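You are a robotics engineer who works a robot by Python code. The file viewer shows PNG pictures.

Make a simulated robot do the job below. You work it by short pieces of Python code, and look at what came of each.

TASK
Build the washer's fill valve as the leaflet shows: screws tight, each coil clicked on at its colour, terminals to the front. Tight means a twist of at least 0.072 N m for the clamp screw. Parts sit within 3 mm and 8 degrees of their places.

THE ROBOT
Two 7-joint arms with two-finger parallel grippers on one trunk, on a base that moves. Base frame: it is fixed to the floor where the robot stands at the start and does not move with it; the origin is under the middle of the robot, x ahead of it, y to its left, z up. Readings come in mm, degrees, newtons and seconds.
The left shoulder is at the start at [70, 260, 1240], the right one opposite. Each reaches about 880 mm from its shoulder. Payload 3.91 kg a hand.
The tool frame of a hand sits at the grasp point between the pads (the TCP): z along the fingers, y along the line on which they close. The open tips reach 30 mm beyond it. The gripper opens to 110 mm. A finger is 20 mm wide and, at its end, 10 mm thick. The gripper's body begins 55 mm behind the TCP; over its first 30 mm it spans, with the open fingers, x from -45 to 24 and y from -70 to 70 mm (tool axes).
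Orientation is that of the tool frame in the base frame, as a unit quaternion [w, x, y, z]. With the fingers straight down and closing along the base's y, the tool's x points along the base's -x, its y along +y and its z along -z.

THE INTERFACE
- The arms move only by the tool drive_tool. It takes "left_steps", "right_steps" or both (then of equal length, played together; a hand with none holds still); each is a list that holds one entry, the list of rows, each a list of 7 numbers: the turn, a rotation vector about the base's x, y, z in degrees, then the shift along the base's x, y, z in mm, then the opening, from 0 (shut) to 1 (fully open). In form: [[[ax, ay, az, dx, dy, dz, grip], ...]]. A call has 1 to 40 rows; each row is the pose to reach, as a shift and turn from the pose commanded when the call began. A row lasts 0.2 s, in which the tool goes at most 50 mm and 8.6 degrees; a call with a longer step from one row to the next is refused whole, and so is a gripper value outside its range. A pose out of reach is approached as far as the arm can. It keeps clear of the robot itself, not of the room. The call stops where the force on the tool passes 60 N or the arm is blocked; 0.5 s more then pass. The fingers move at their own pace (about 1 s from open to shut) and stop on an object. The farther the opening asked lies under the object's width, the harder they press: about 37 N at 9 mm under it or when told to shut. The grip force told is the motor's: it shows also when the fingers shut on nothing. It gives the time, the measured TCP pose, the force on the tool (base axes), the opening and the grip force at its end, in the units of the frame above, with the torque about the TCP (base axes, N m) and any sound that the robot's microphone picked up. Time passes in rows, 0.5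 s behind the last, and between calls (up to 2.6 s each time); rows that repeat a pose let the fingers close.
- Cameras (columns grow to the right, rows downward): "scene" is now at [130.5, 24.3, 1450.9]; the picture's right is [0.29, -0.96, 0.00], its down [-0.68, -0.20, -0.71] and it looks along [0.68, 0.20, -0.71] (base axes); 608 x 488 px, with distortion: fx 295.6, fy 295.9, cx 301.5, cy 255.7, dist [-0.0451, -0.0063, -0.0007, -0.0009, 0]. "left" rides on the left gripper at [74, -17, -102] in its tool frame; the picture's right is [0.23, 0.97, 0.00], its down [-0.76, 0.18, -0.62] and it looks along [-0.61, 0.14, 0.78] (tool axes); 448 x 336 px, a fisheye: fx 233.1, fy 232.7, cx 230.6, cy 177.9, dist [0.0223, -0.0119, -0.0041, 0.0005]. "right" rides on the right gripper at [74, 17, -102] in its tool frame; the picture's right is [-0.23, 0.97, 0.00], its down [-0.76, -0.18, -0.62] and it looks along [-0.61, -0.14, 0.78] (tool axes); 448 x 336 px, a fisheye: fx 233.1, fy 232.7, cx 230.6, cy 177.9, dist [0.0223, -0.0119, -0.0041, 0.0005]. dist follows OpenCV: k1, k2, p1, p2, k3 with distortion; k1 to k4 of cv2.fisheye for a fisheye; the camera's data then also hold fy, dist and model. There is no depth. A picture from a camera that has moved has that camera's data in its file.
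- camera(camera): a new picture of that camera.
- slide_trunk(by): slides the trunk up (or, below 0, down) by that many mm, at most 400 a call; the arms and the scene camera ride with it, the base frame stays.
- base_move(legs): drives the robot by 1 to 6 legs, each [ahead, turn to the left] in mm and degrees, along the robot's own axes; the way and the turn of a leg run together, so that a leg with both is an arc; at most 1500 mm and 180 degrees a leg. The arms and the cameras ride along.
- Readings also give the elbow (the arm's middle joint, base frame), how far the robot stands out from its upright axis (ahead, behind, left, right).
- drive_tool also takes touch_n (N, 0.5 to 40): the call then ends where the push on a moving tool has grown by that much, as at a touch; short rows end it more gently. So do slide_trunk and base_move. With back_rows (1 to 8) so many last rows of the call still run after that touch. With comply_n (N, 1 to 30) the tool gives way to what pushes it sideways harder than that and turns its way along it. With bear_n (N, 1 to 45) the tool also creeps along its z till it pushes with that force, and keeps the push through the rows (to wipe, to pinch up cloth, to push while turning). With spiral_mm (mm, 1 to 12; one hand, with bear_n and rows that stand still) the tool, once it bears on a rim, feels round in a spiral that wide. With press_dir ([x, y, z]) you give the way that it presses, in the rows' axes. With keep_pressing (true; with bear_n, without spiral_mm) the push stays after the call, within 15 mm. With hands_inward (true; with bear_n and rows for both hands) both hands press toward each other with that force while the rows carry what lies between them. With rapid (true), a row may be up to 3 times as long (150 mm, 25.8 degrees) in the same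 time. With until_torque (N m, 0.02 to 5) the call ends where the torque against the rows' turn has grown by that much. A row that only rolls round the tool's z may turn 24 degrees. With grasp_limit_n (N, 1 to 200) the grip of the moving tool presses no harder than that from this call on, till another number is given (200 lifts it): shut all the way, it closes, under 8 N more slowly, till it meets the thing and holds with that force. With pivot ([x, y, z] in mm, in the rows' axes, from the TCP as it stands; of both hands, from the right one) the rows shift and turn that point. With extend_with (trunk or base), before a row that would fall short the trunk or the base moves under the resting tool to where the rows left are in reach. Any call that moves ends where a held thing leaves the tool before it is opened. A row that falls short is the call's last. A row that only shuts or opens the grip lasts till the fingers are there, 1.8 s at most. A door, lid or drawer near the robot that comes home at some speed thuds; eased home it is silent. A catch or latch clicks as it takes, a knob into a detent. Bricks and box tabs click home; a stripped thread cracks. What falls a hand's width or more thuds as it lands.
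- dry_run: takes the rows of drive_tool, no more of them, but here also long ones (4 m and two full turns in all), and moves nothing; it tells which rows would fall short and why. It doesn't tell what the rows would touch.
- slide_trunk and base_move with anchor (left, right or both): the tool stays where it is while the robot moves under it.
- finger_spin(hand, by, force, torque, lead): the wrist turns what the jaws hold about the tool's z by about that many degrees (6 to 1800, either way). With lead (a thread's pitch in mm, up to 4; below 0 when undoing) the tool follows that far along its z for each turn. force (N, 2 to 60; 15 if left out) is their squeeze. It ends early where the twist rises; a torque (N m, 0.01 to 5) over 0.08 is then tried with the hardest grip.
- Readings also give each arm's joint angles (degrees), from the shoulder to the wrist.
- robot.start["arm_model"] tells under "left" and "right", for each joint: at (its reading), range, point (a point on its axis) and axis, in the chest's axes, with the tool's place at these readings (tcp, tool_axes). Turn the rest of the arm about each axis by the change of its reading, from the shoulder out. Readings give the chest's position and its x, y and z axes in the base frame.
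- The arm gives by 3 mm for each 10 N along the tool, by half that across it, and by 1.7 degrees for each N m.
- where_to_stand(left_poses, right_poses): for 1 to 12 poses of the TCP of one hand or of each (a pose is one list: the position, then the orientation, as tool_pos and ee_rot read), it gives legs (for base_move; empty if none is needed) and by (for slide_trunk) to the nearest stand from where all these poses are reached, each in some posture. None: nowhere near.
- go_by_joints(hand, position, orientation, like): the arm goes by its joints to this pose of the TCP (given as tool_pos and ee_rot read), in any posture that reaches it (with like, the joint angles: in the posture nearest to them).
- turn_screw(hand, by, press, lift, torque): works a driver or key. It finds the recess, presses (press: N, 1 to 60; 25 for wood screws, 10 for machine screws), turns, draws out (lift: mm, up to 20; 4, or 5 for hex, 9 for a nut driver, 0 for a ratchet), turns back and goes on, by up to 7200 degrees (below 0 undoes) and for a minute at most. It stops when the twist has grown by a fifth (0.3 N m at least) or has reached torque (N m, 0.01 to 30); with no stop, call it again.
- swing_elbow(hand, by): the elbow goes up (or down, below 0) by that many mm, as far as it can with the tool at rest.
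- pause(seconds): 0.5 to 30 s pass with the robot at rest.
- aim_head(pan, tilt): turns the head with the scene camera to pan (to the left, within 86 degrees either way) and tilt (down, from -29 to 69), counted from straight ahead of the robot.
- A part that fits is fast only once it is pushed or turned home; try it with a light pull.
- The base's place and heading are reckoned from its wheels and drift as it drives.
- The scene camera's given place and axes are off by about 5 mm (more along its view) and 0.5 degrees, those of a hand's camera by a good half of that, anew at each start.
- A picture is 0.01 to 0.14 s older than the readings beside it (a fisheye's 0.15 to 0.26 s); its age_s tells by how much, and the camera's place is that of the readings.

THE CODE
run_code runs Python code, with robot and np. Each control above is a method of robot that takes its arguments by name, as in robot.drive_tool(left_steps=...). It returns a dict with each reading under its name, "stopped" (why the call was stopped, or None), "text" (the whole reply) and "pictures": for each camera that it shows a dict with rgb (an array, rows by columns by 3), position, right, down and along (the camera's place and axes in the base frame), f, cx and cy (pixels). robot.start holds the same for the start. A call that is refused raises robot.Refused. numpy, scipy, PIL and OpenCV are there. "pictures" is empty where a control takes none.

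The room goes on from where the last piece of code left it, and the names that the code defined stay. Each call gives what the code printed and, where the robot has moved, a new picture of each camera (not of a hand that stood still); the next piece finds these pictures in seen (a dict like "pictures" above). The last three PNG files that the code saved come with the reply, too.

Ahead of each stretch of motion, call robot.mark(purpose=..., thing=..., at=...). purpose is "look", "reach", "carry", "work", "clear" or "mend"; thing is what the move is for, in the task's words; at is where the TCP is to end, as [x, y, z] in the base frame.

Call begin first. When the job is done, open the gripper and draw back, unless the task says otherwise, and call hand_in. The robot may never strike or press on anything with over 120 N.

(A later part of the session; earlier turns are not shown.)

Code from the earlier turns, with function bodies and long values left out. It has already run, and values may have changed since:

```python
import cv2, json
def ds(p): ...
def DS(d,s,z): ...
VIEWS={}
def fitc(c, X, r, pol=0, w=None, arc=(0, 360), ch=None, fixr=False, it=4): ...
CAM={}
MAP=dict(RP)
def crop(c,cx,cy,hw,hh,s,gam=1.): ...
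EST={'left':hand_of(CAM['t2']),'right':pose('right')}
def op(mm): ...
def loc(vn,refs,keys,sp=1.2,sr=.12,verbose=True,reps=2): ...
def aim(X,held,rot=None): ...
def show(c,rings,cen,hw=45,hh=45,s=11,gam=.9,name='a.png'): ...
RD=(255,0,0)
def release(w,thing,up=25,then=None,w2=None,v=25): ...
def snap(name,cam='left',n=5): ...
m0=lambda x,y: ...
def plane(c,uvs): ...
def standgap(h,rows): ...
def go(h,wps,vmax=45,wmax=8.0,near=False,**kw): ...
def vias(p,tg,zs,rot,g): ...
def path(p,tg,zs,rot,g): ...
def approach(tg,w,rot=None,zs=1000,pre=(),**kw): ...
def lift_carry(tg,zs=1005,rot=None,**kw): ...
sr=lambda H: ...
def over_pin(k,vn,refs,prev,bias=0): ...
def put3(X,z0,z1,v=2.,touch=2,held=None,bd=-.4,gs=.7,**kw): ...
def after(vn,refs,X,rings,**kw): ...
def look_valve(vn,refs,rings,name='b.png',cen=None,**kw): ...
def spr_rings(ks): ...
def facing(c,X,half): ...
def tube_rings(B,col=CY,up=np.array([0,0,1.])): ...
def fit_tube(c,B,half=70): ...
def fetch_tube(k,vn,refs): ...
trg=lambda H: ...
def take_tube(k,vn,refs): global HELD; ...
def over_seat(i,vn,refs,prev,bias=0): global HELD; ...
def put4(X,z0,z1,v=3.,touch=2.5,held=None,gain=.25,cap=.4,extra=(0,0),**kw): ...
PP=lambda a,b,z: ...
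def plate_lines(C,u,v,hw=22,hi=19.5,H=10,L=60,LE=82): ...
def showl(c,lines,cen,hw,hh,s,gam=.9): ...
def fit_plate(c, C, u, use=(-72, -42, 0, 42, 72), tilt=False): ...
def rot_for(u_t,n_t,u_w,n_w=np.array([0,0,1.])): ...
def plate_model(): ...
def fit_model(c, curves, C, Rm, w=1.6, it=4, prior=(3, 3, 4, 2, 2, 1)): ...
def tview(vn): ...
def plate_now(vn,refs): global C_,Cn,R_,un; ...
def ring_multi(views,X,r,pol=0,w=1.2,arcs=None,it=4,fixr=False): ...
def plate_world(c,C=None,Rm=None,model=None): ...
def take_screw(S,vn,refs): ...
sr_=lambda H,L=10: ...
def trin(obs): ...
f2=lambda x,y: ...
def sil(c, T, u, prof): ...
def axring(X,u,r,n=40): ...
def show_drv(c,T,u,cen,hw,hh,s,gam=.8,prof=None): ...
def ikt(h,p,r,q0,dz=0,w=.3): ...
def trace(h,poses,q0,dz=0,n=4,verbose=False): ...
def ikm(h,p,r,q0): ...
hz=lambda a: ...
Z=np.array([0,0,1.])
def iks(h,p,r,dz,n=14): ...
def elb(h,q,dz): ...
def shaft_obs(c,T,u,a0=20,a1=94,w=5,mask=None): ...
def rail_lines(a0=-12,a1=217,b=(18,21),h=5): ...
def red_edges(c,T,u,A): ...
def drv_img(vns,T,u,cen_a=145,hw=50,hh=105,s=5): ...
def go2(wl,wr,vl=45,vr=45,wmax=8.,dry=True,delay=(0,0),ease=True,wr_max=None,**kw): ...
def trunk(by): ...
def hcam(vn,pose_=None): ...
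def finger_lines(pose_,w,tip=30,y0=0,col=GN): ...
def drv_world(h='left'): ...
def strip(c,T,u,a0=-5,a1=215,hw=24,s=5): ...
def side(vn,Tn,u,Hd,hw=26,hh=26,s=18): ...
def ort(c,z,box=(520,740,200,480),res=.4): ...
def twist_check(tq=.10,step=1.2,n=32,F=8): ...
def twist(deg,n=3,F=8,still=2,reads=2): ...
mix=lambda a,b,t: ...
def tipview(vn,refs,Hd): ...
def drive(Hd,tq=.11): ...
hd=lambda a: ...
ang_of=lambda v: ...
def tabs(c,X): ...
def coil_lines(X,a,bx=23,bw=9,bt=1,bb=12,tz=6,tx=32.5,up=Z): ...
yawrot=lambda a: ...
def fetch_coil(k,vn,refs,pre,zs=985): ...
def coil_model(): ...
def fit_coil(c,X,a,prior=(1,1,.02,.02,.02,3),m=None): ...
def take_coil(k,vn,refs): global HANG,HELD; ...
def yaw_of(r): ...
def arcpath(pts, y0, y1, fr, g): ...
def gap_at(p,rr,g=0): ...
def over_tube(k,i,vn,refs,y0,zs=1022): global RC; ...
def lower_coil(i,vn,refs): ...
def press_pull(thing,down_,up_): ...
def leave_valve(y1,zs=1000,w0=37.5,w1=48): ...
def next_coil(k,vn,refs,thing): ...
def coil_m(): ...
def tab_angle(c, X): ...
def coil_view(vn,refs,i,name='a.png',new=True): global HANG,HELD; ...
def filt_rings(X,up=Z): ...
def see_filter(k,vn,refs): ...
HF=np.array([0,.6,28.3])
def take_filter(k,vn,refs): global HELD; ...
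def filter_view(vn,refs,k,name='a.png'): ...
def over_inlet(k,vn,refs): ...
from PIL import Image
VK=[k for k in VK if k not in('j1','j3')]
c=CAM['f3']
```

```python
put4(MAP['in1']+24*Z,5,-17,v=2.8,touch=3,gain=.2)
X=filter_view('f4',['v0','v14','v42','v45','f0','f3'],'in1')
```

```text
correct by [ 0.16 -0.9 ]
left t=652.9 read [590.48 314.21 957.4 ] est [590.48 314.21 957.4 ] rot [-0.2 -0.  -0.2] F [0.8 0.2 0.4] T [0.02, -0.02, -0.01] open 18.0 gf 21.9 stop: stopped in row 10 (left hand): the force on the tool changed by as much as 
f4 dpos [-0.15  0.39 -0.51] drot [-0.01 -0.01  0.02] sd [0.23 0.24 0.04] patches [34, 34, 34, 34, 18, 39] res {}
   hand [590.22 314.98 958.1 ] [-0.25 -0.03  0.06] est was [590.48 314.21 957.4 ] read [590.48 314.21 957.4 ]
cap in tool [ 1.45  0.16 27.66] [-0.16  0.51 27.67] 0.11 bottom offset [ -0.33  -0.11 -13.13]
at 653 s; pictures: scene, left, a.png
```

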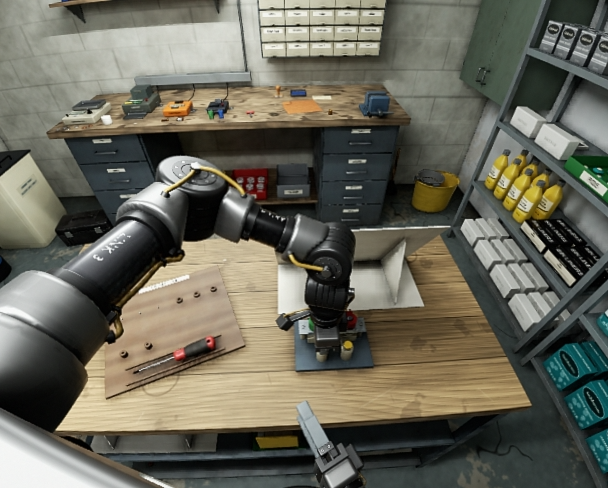

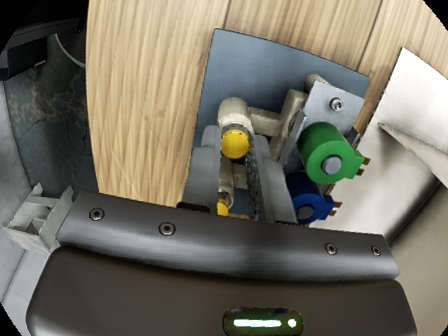

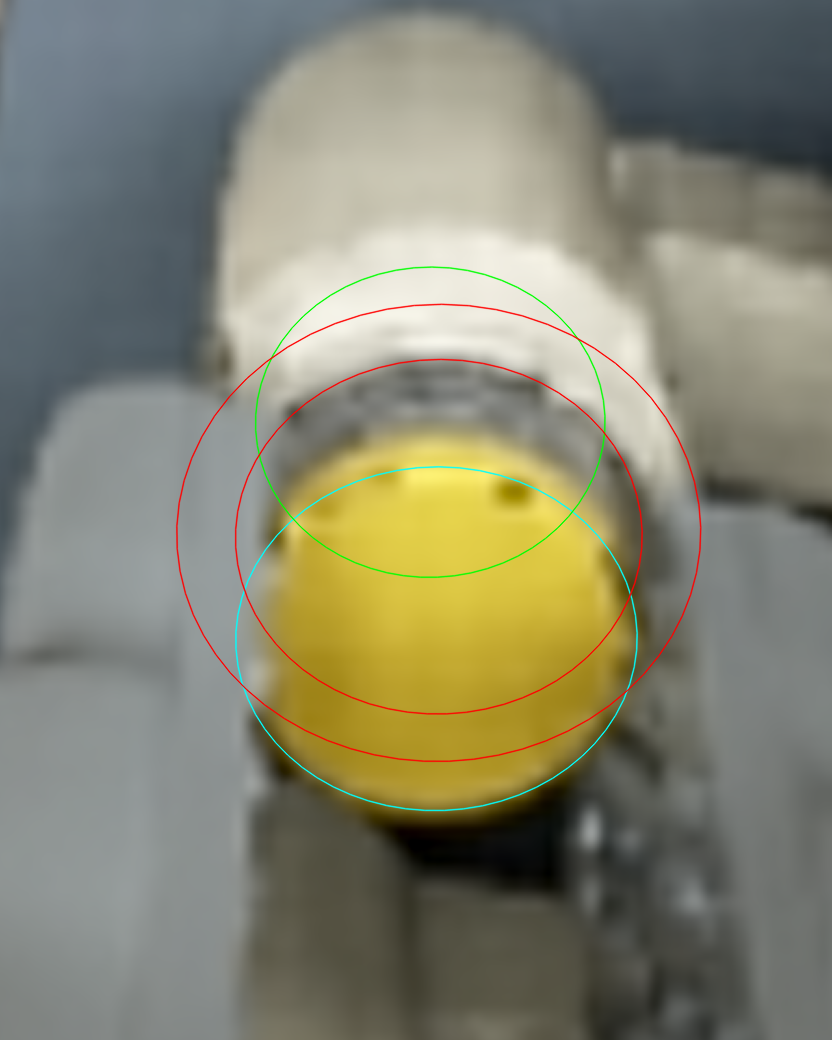

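```python
p,r_=EST['left']
release(30,'filter',up=38,then=[(DS(580,305,1035),r_,op(40)),(DS(545,230,1075),r_,op(60))],v=32)
c=snap('e0'); Image.fromarray(cv2.resize(c['rgb'],None,fx=3,fy=3,interpolation=cv2.INTER_CUBIC)).save('a.png')
s=snap('S12','scene',n=8); im,o=crop(s,335,335,62,50,10,.9); Image.fromarray(im).save('b.png')
Image.fromarray(cv2.resize(s['rgb'],None,fx=2,fy=2,interpolation=cv2.INTER_CUBIC)).save('c.png')
```

```text
left t=655.9 read [ 545.18  229.31 1073.9 ] est [ 545.  230. 1075.] rot [-0.1 -0.1 -0.1] F [ 0.4  0.1 -0.3] T [-0.01, -0.01, -0.01] open 60.1 gf 0.0 stop:
at 656 s; pictures: scene, left, a.png, b.png, c.png
```

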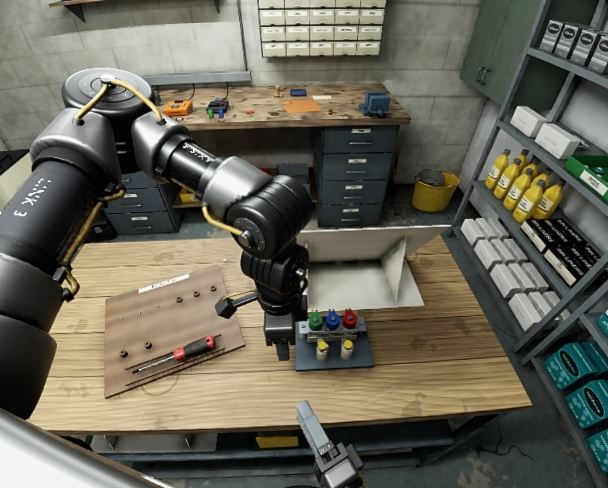

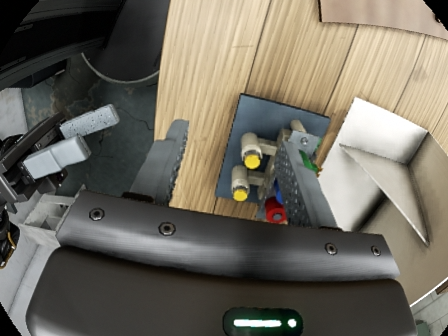

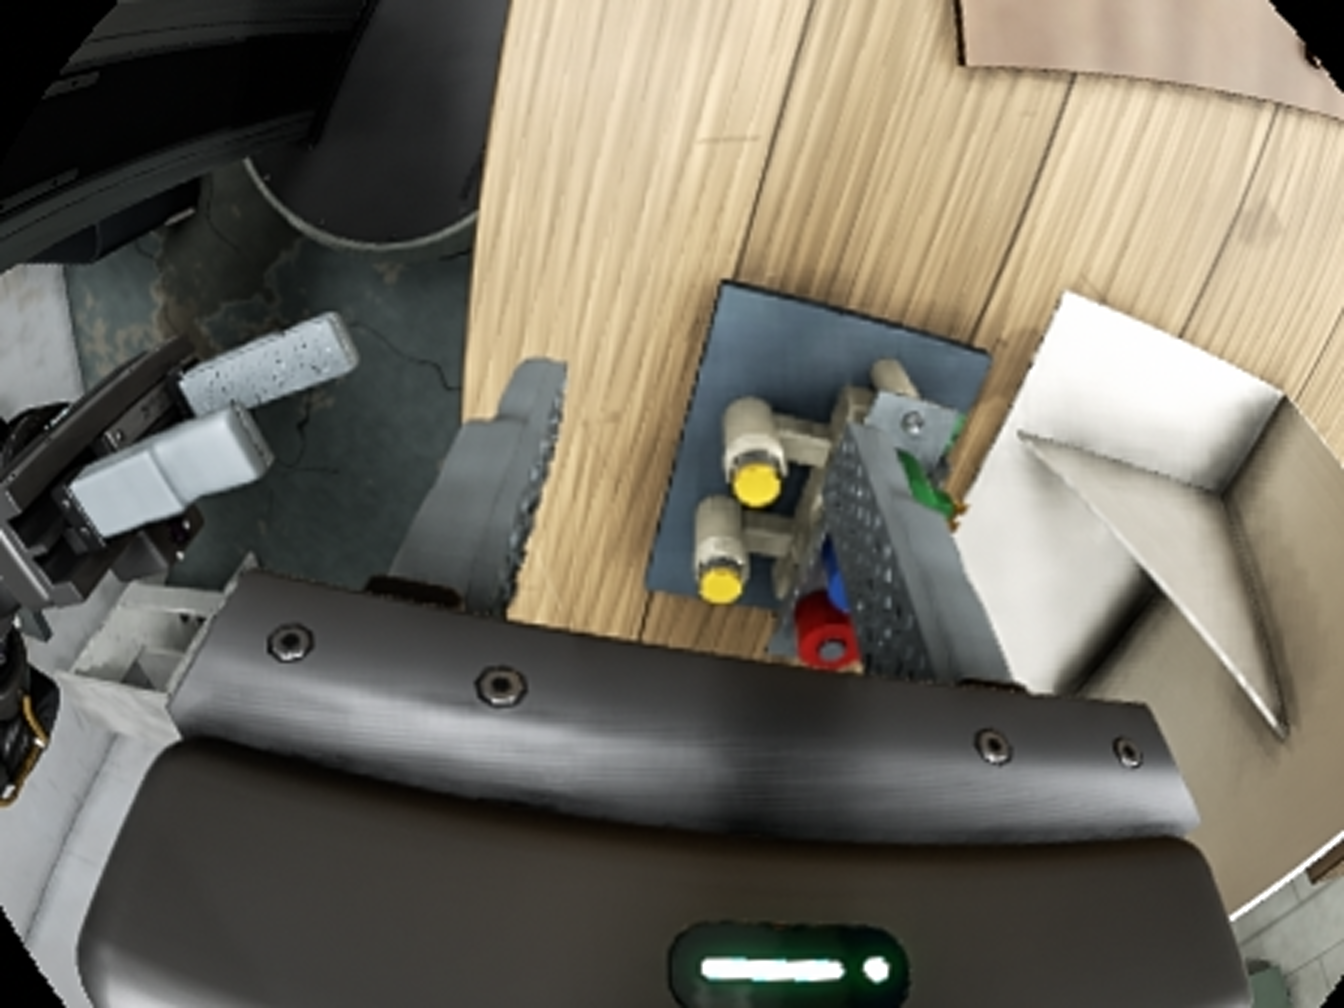

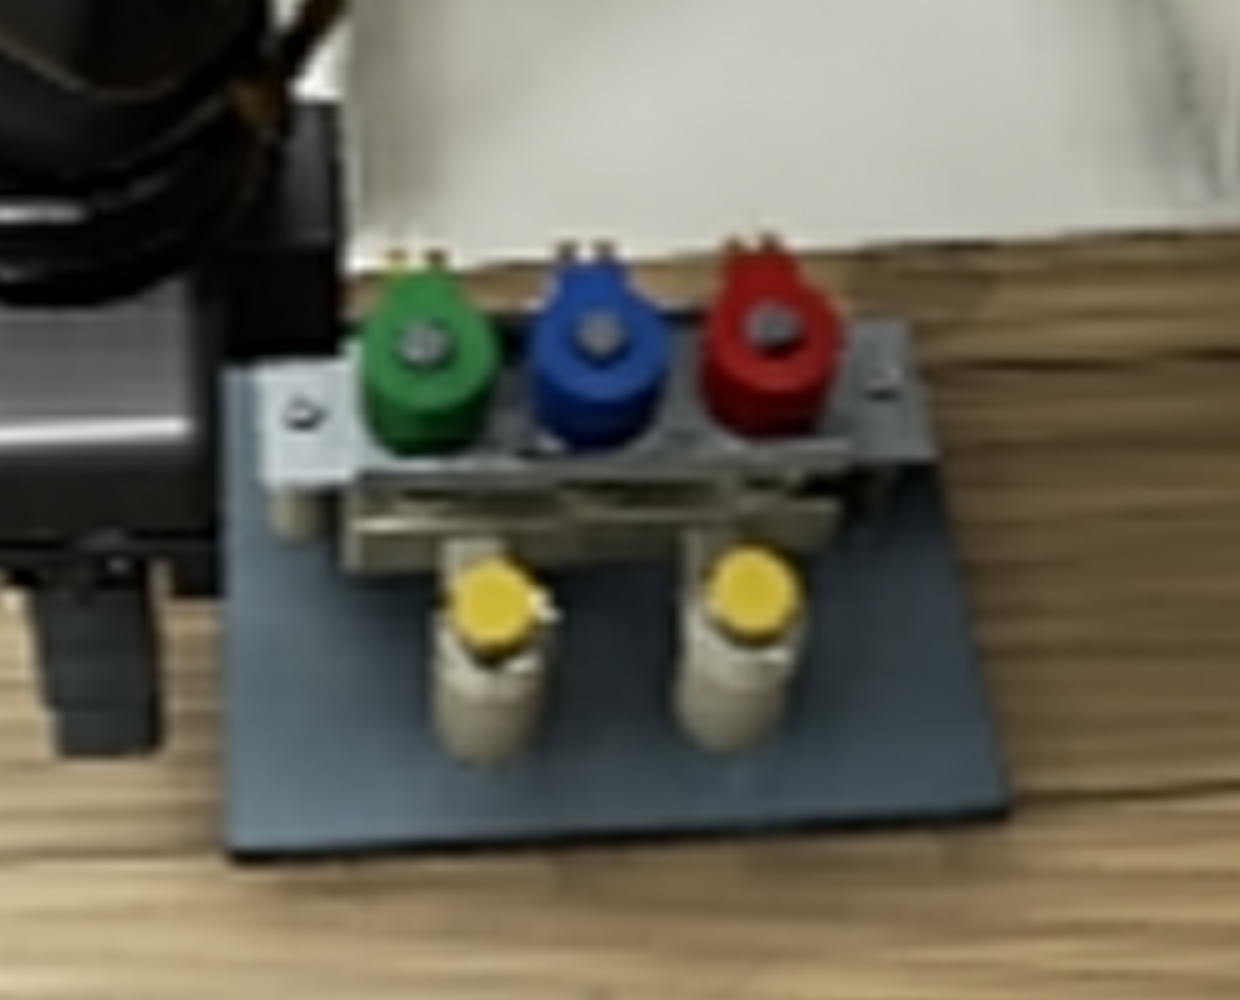

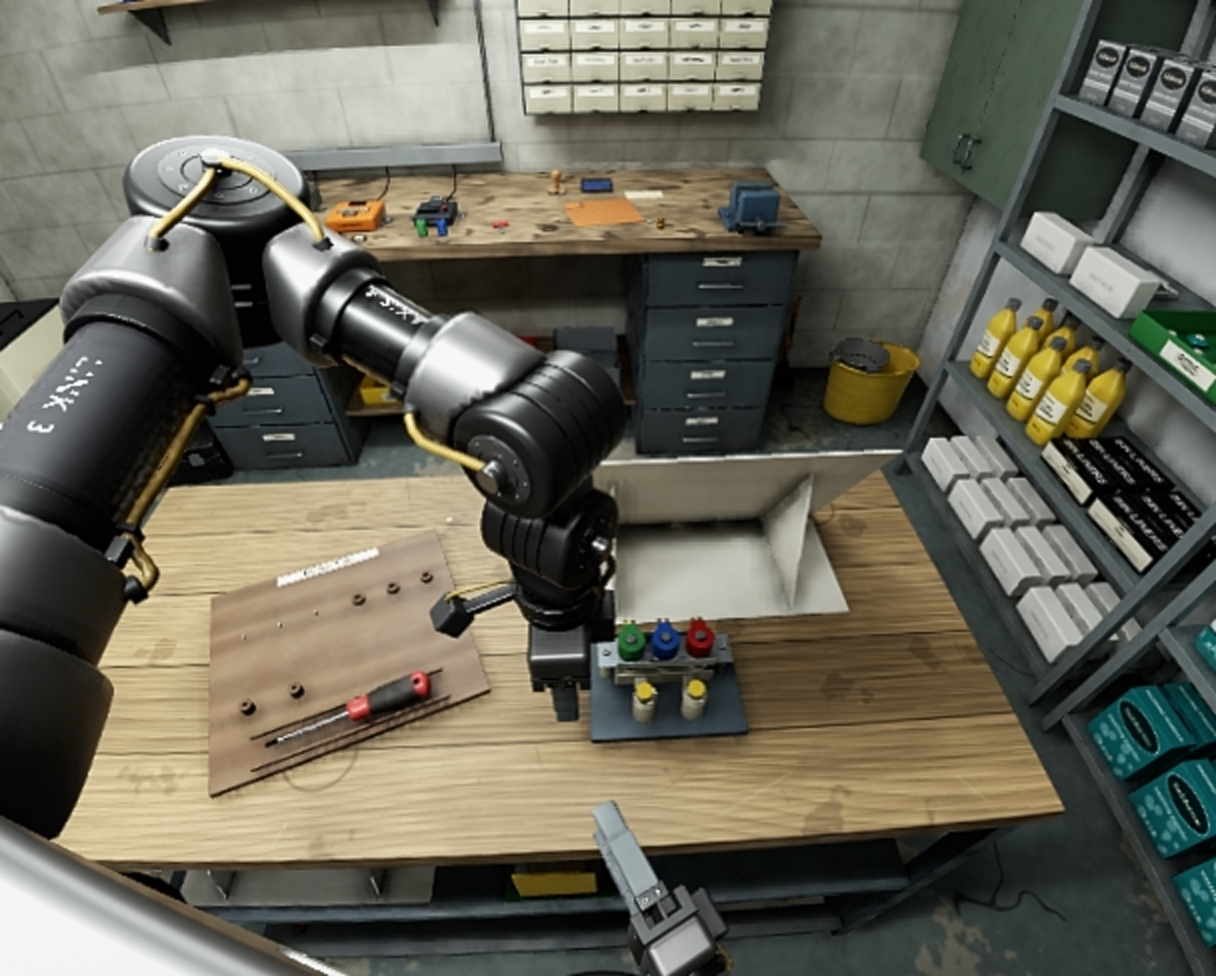

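```python
c=loc('e0',['v0','v14','v42','v45'],[])
rings=[]
for k in('in1','in2'):
    X=MAP[k]+11.65*Z; Y,rr,e,n=fitc(c,X,9.8,-1,w=1.4,arc=(10,170),fixr=True); print(k,ds(Y-X),round(e,2)); rings+=[(X,9.8,(0,255,255)),(MAP[k],13.6,RD)]
a=show(c,rings,(MAP['in1']+MAP['in2'])/2,hw=36,hh=42,s=12,gam=.8)
r=snap('er','right'); Image.fromarray(cv2.resize(r['rgb'],None,fx=3,fy=3,interpolation=cv2.INTER_CUBIC)).save('b.png')
A=VIEWS['S3']['rgb']; B=VIEWS['S12']['rgb']; print(VIEWS['S3']['position'],VIEWS['S12']['position'])
Image.fromarray(cv2.resize(np.vstack([A[210:440,60:550],B[210:440,60:550]]),None,fx=2.6,fy=2.6,interpolation=cv2.INTER_CUBIC)).save('c.png')
```

```text
e0 dpos [-0.07 -0.89  0.45] drot [-0.01 -0.09  0.04] sd [0.39 0.46 0.21] patches [29, 26, 29, 30] res {}
   hand [ 544.84  229.69 1075.14] [-0.05 -0.25  0.25] est was [ 545.  230. 1075.] read [ 545.18  229.31 1073.9 ]
in1 [-0.35 -0.34  0.  ] 0.14
in2 [-0.89  0.05  0.  ] 0.1
[ 336.7 -135.6 1551.6] [ 336.3 -135.  1569.1]
at 656 s; pictures: a.png, b.png, c.png
```

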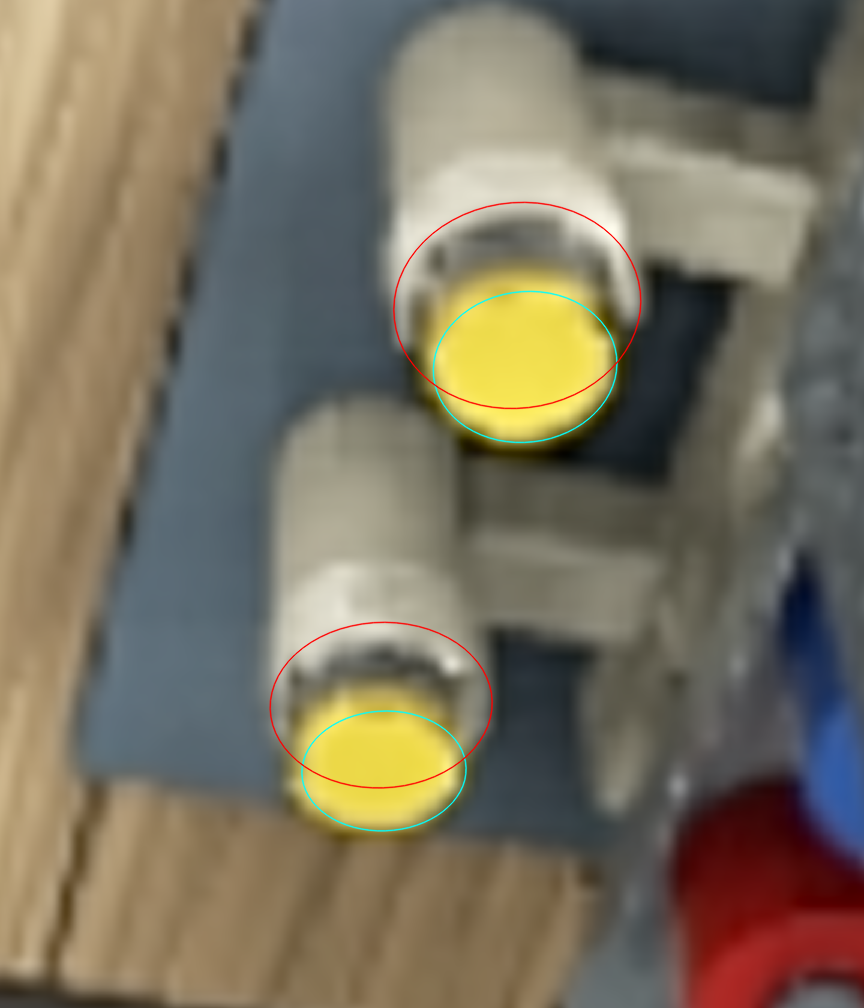

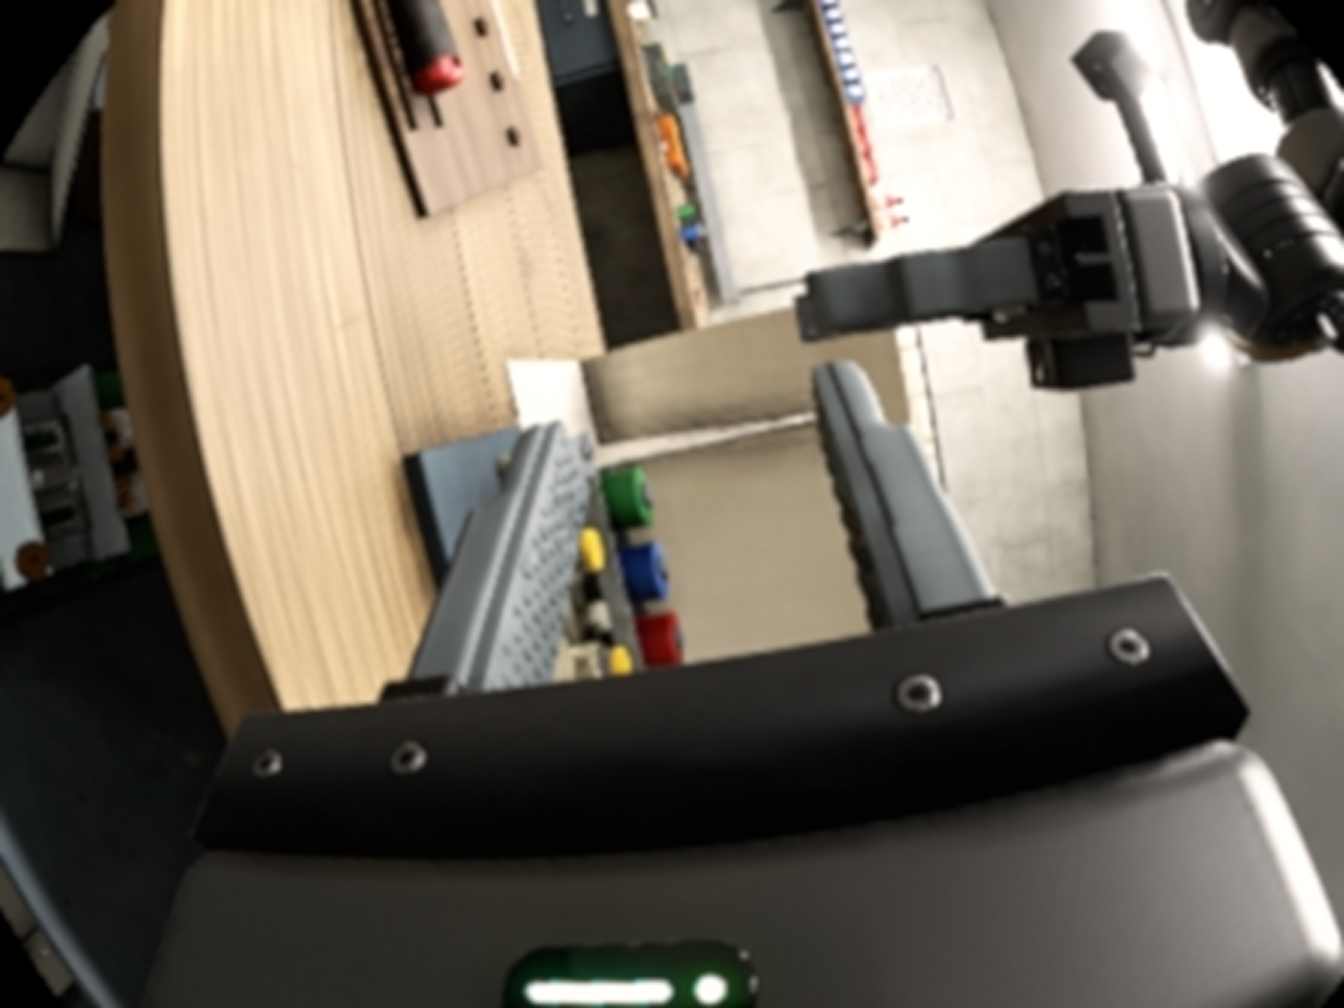

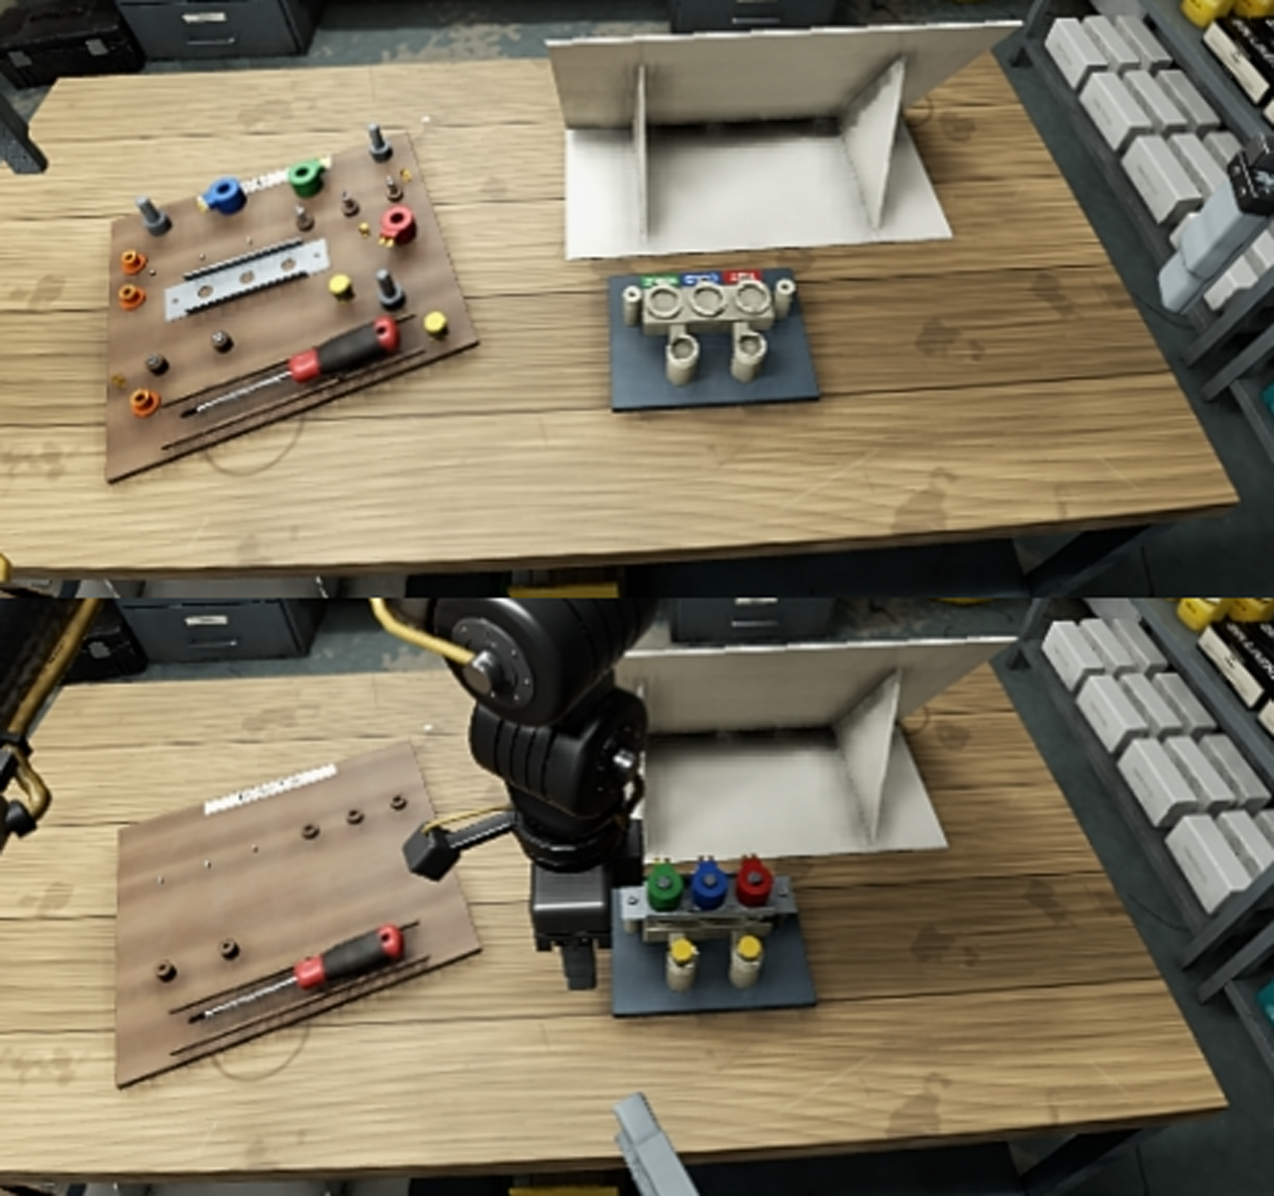

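Request:
hand_in()

```text
Handed in.
```

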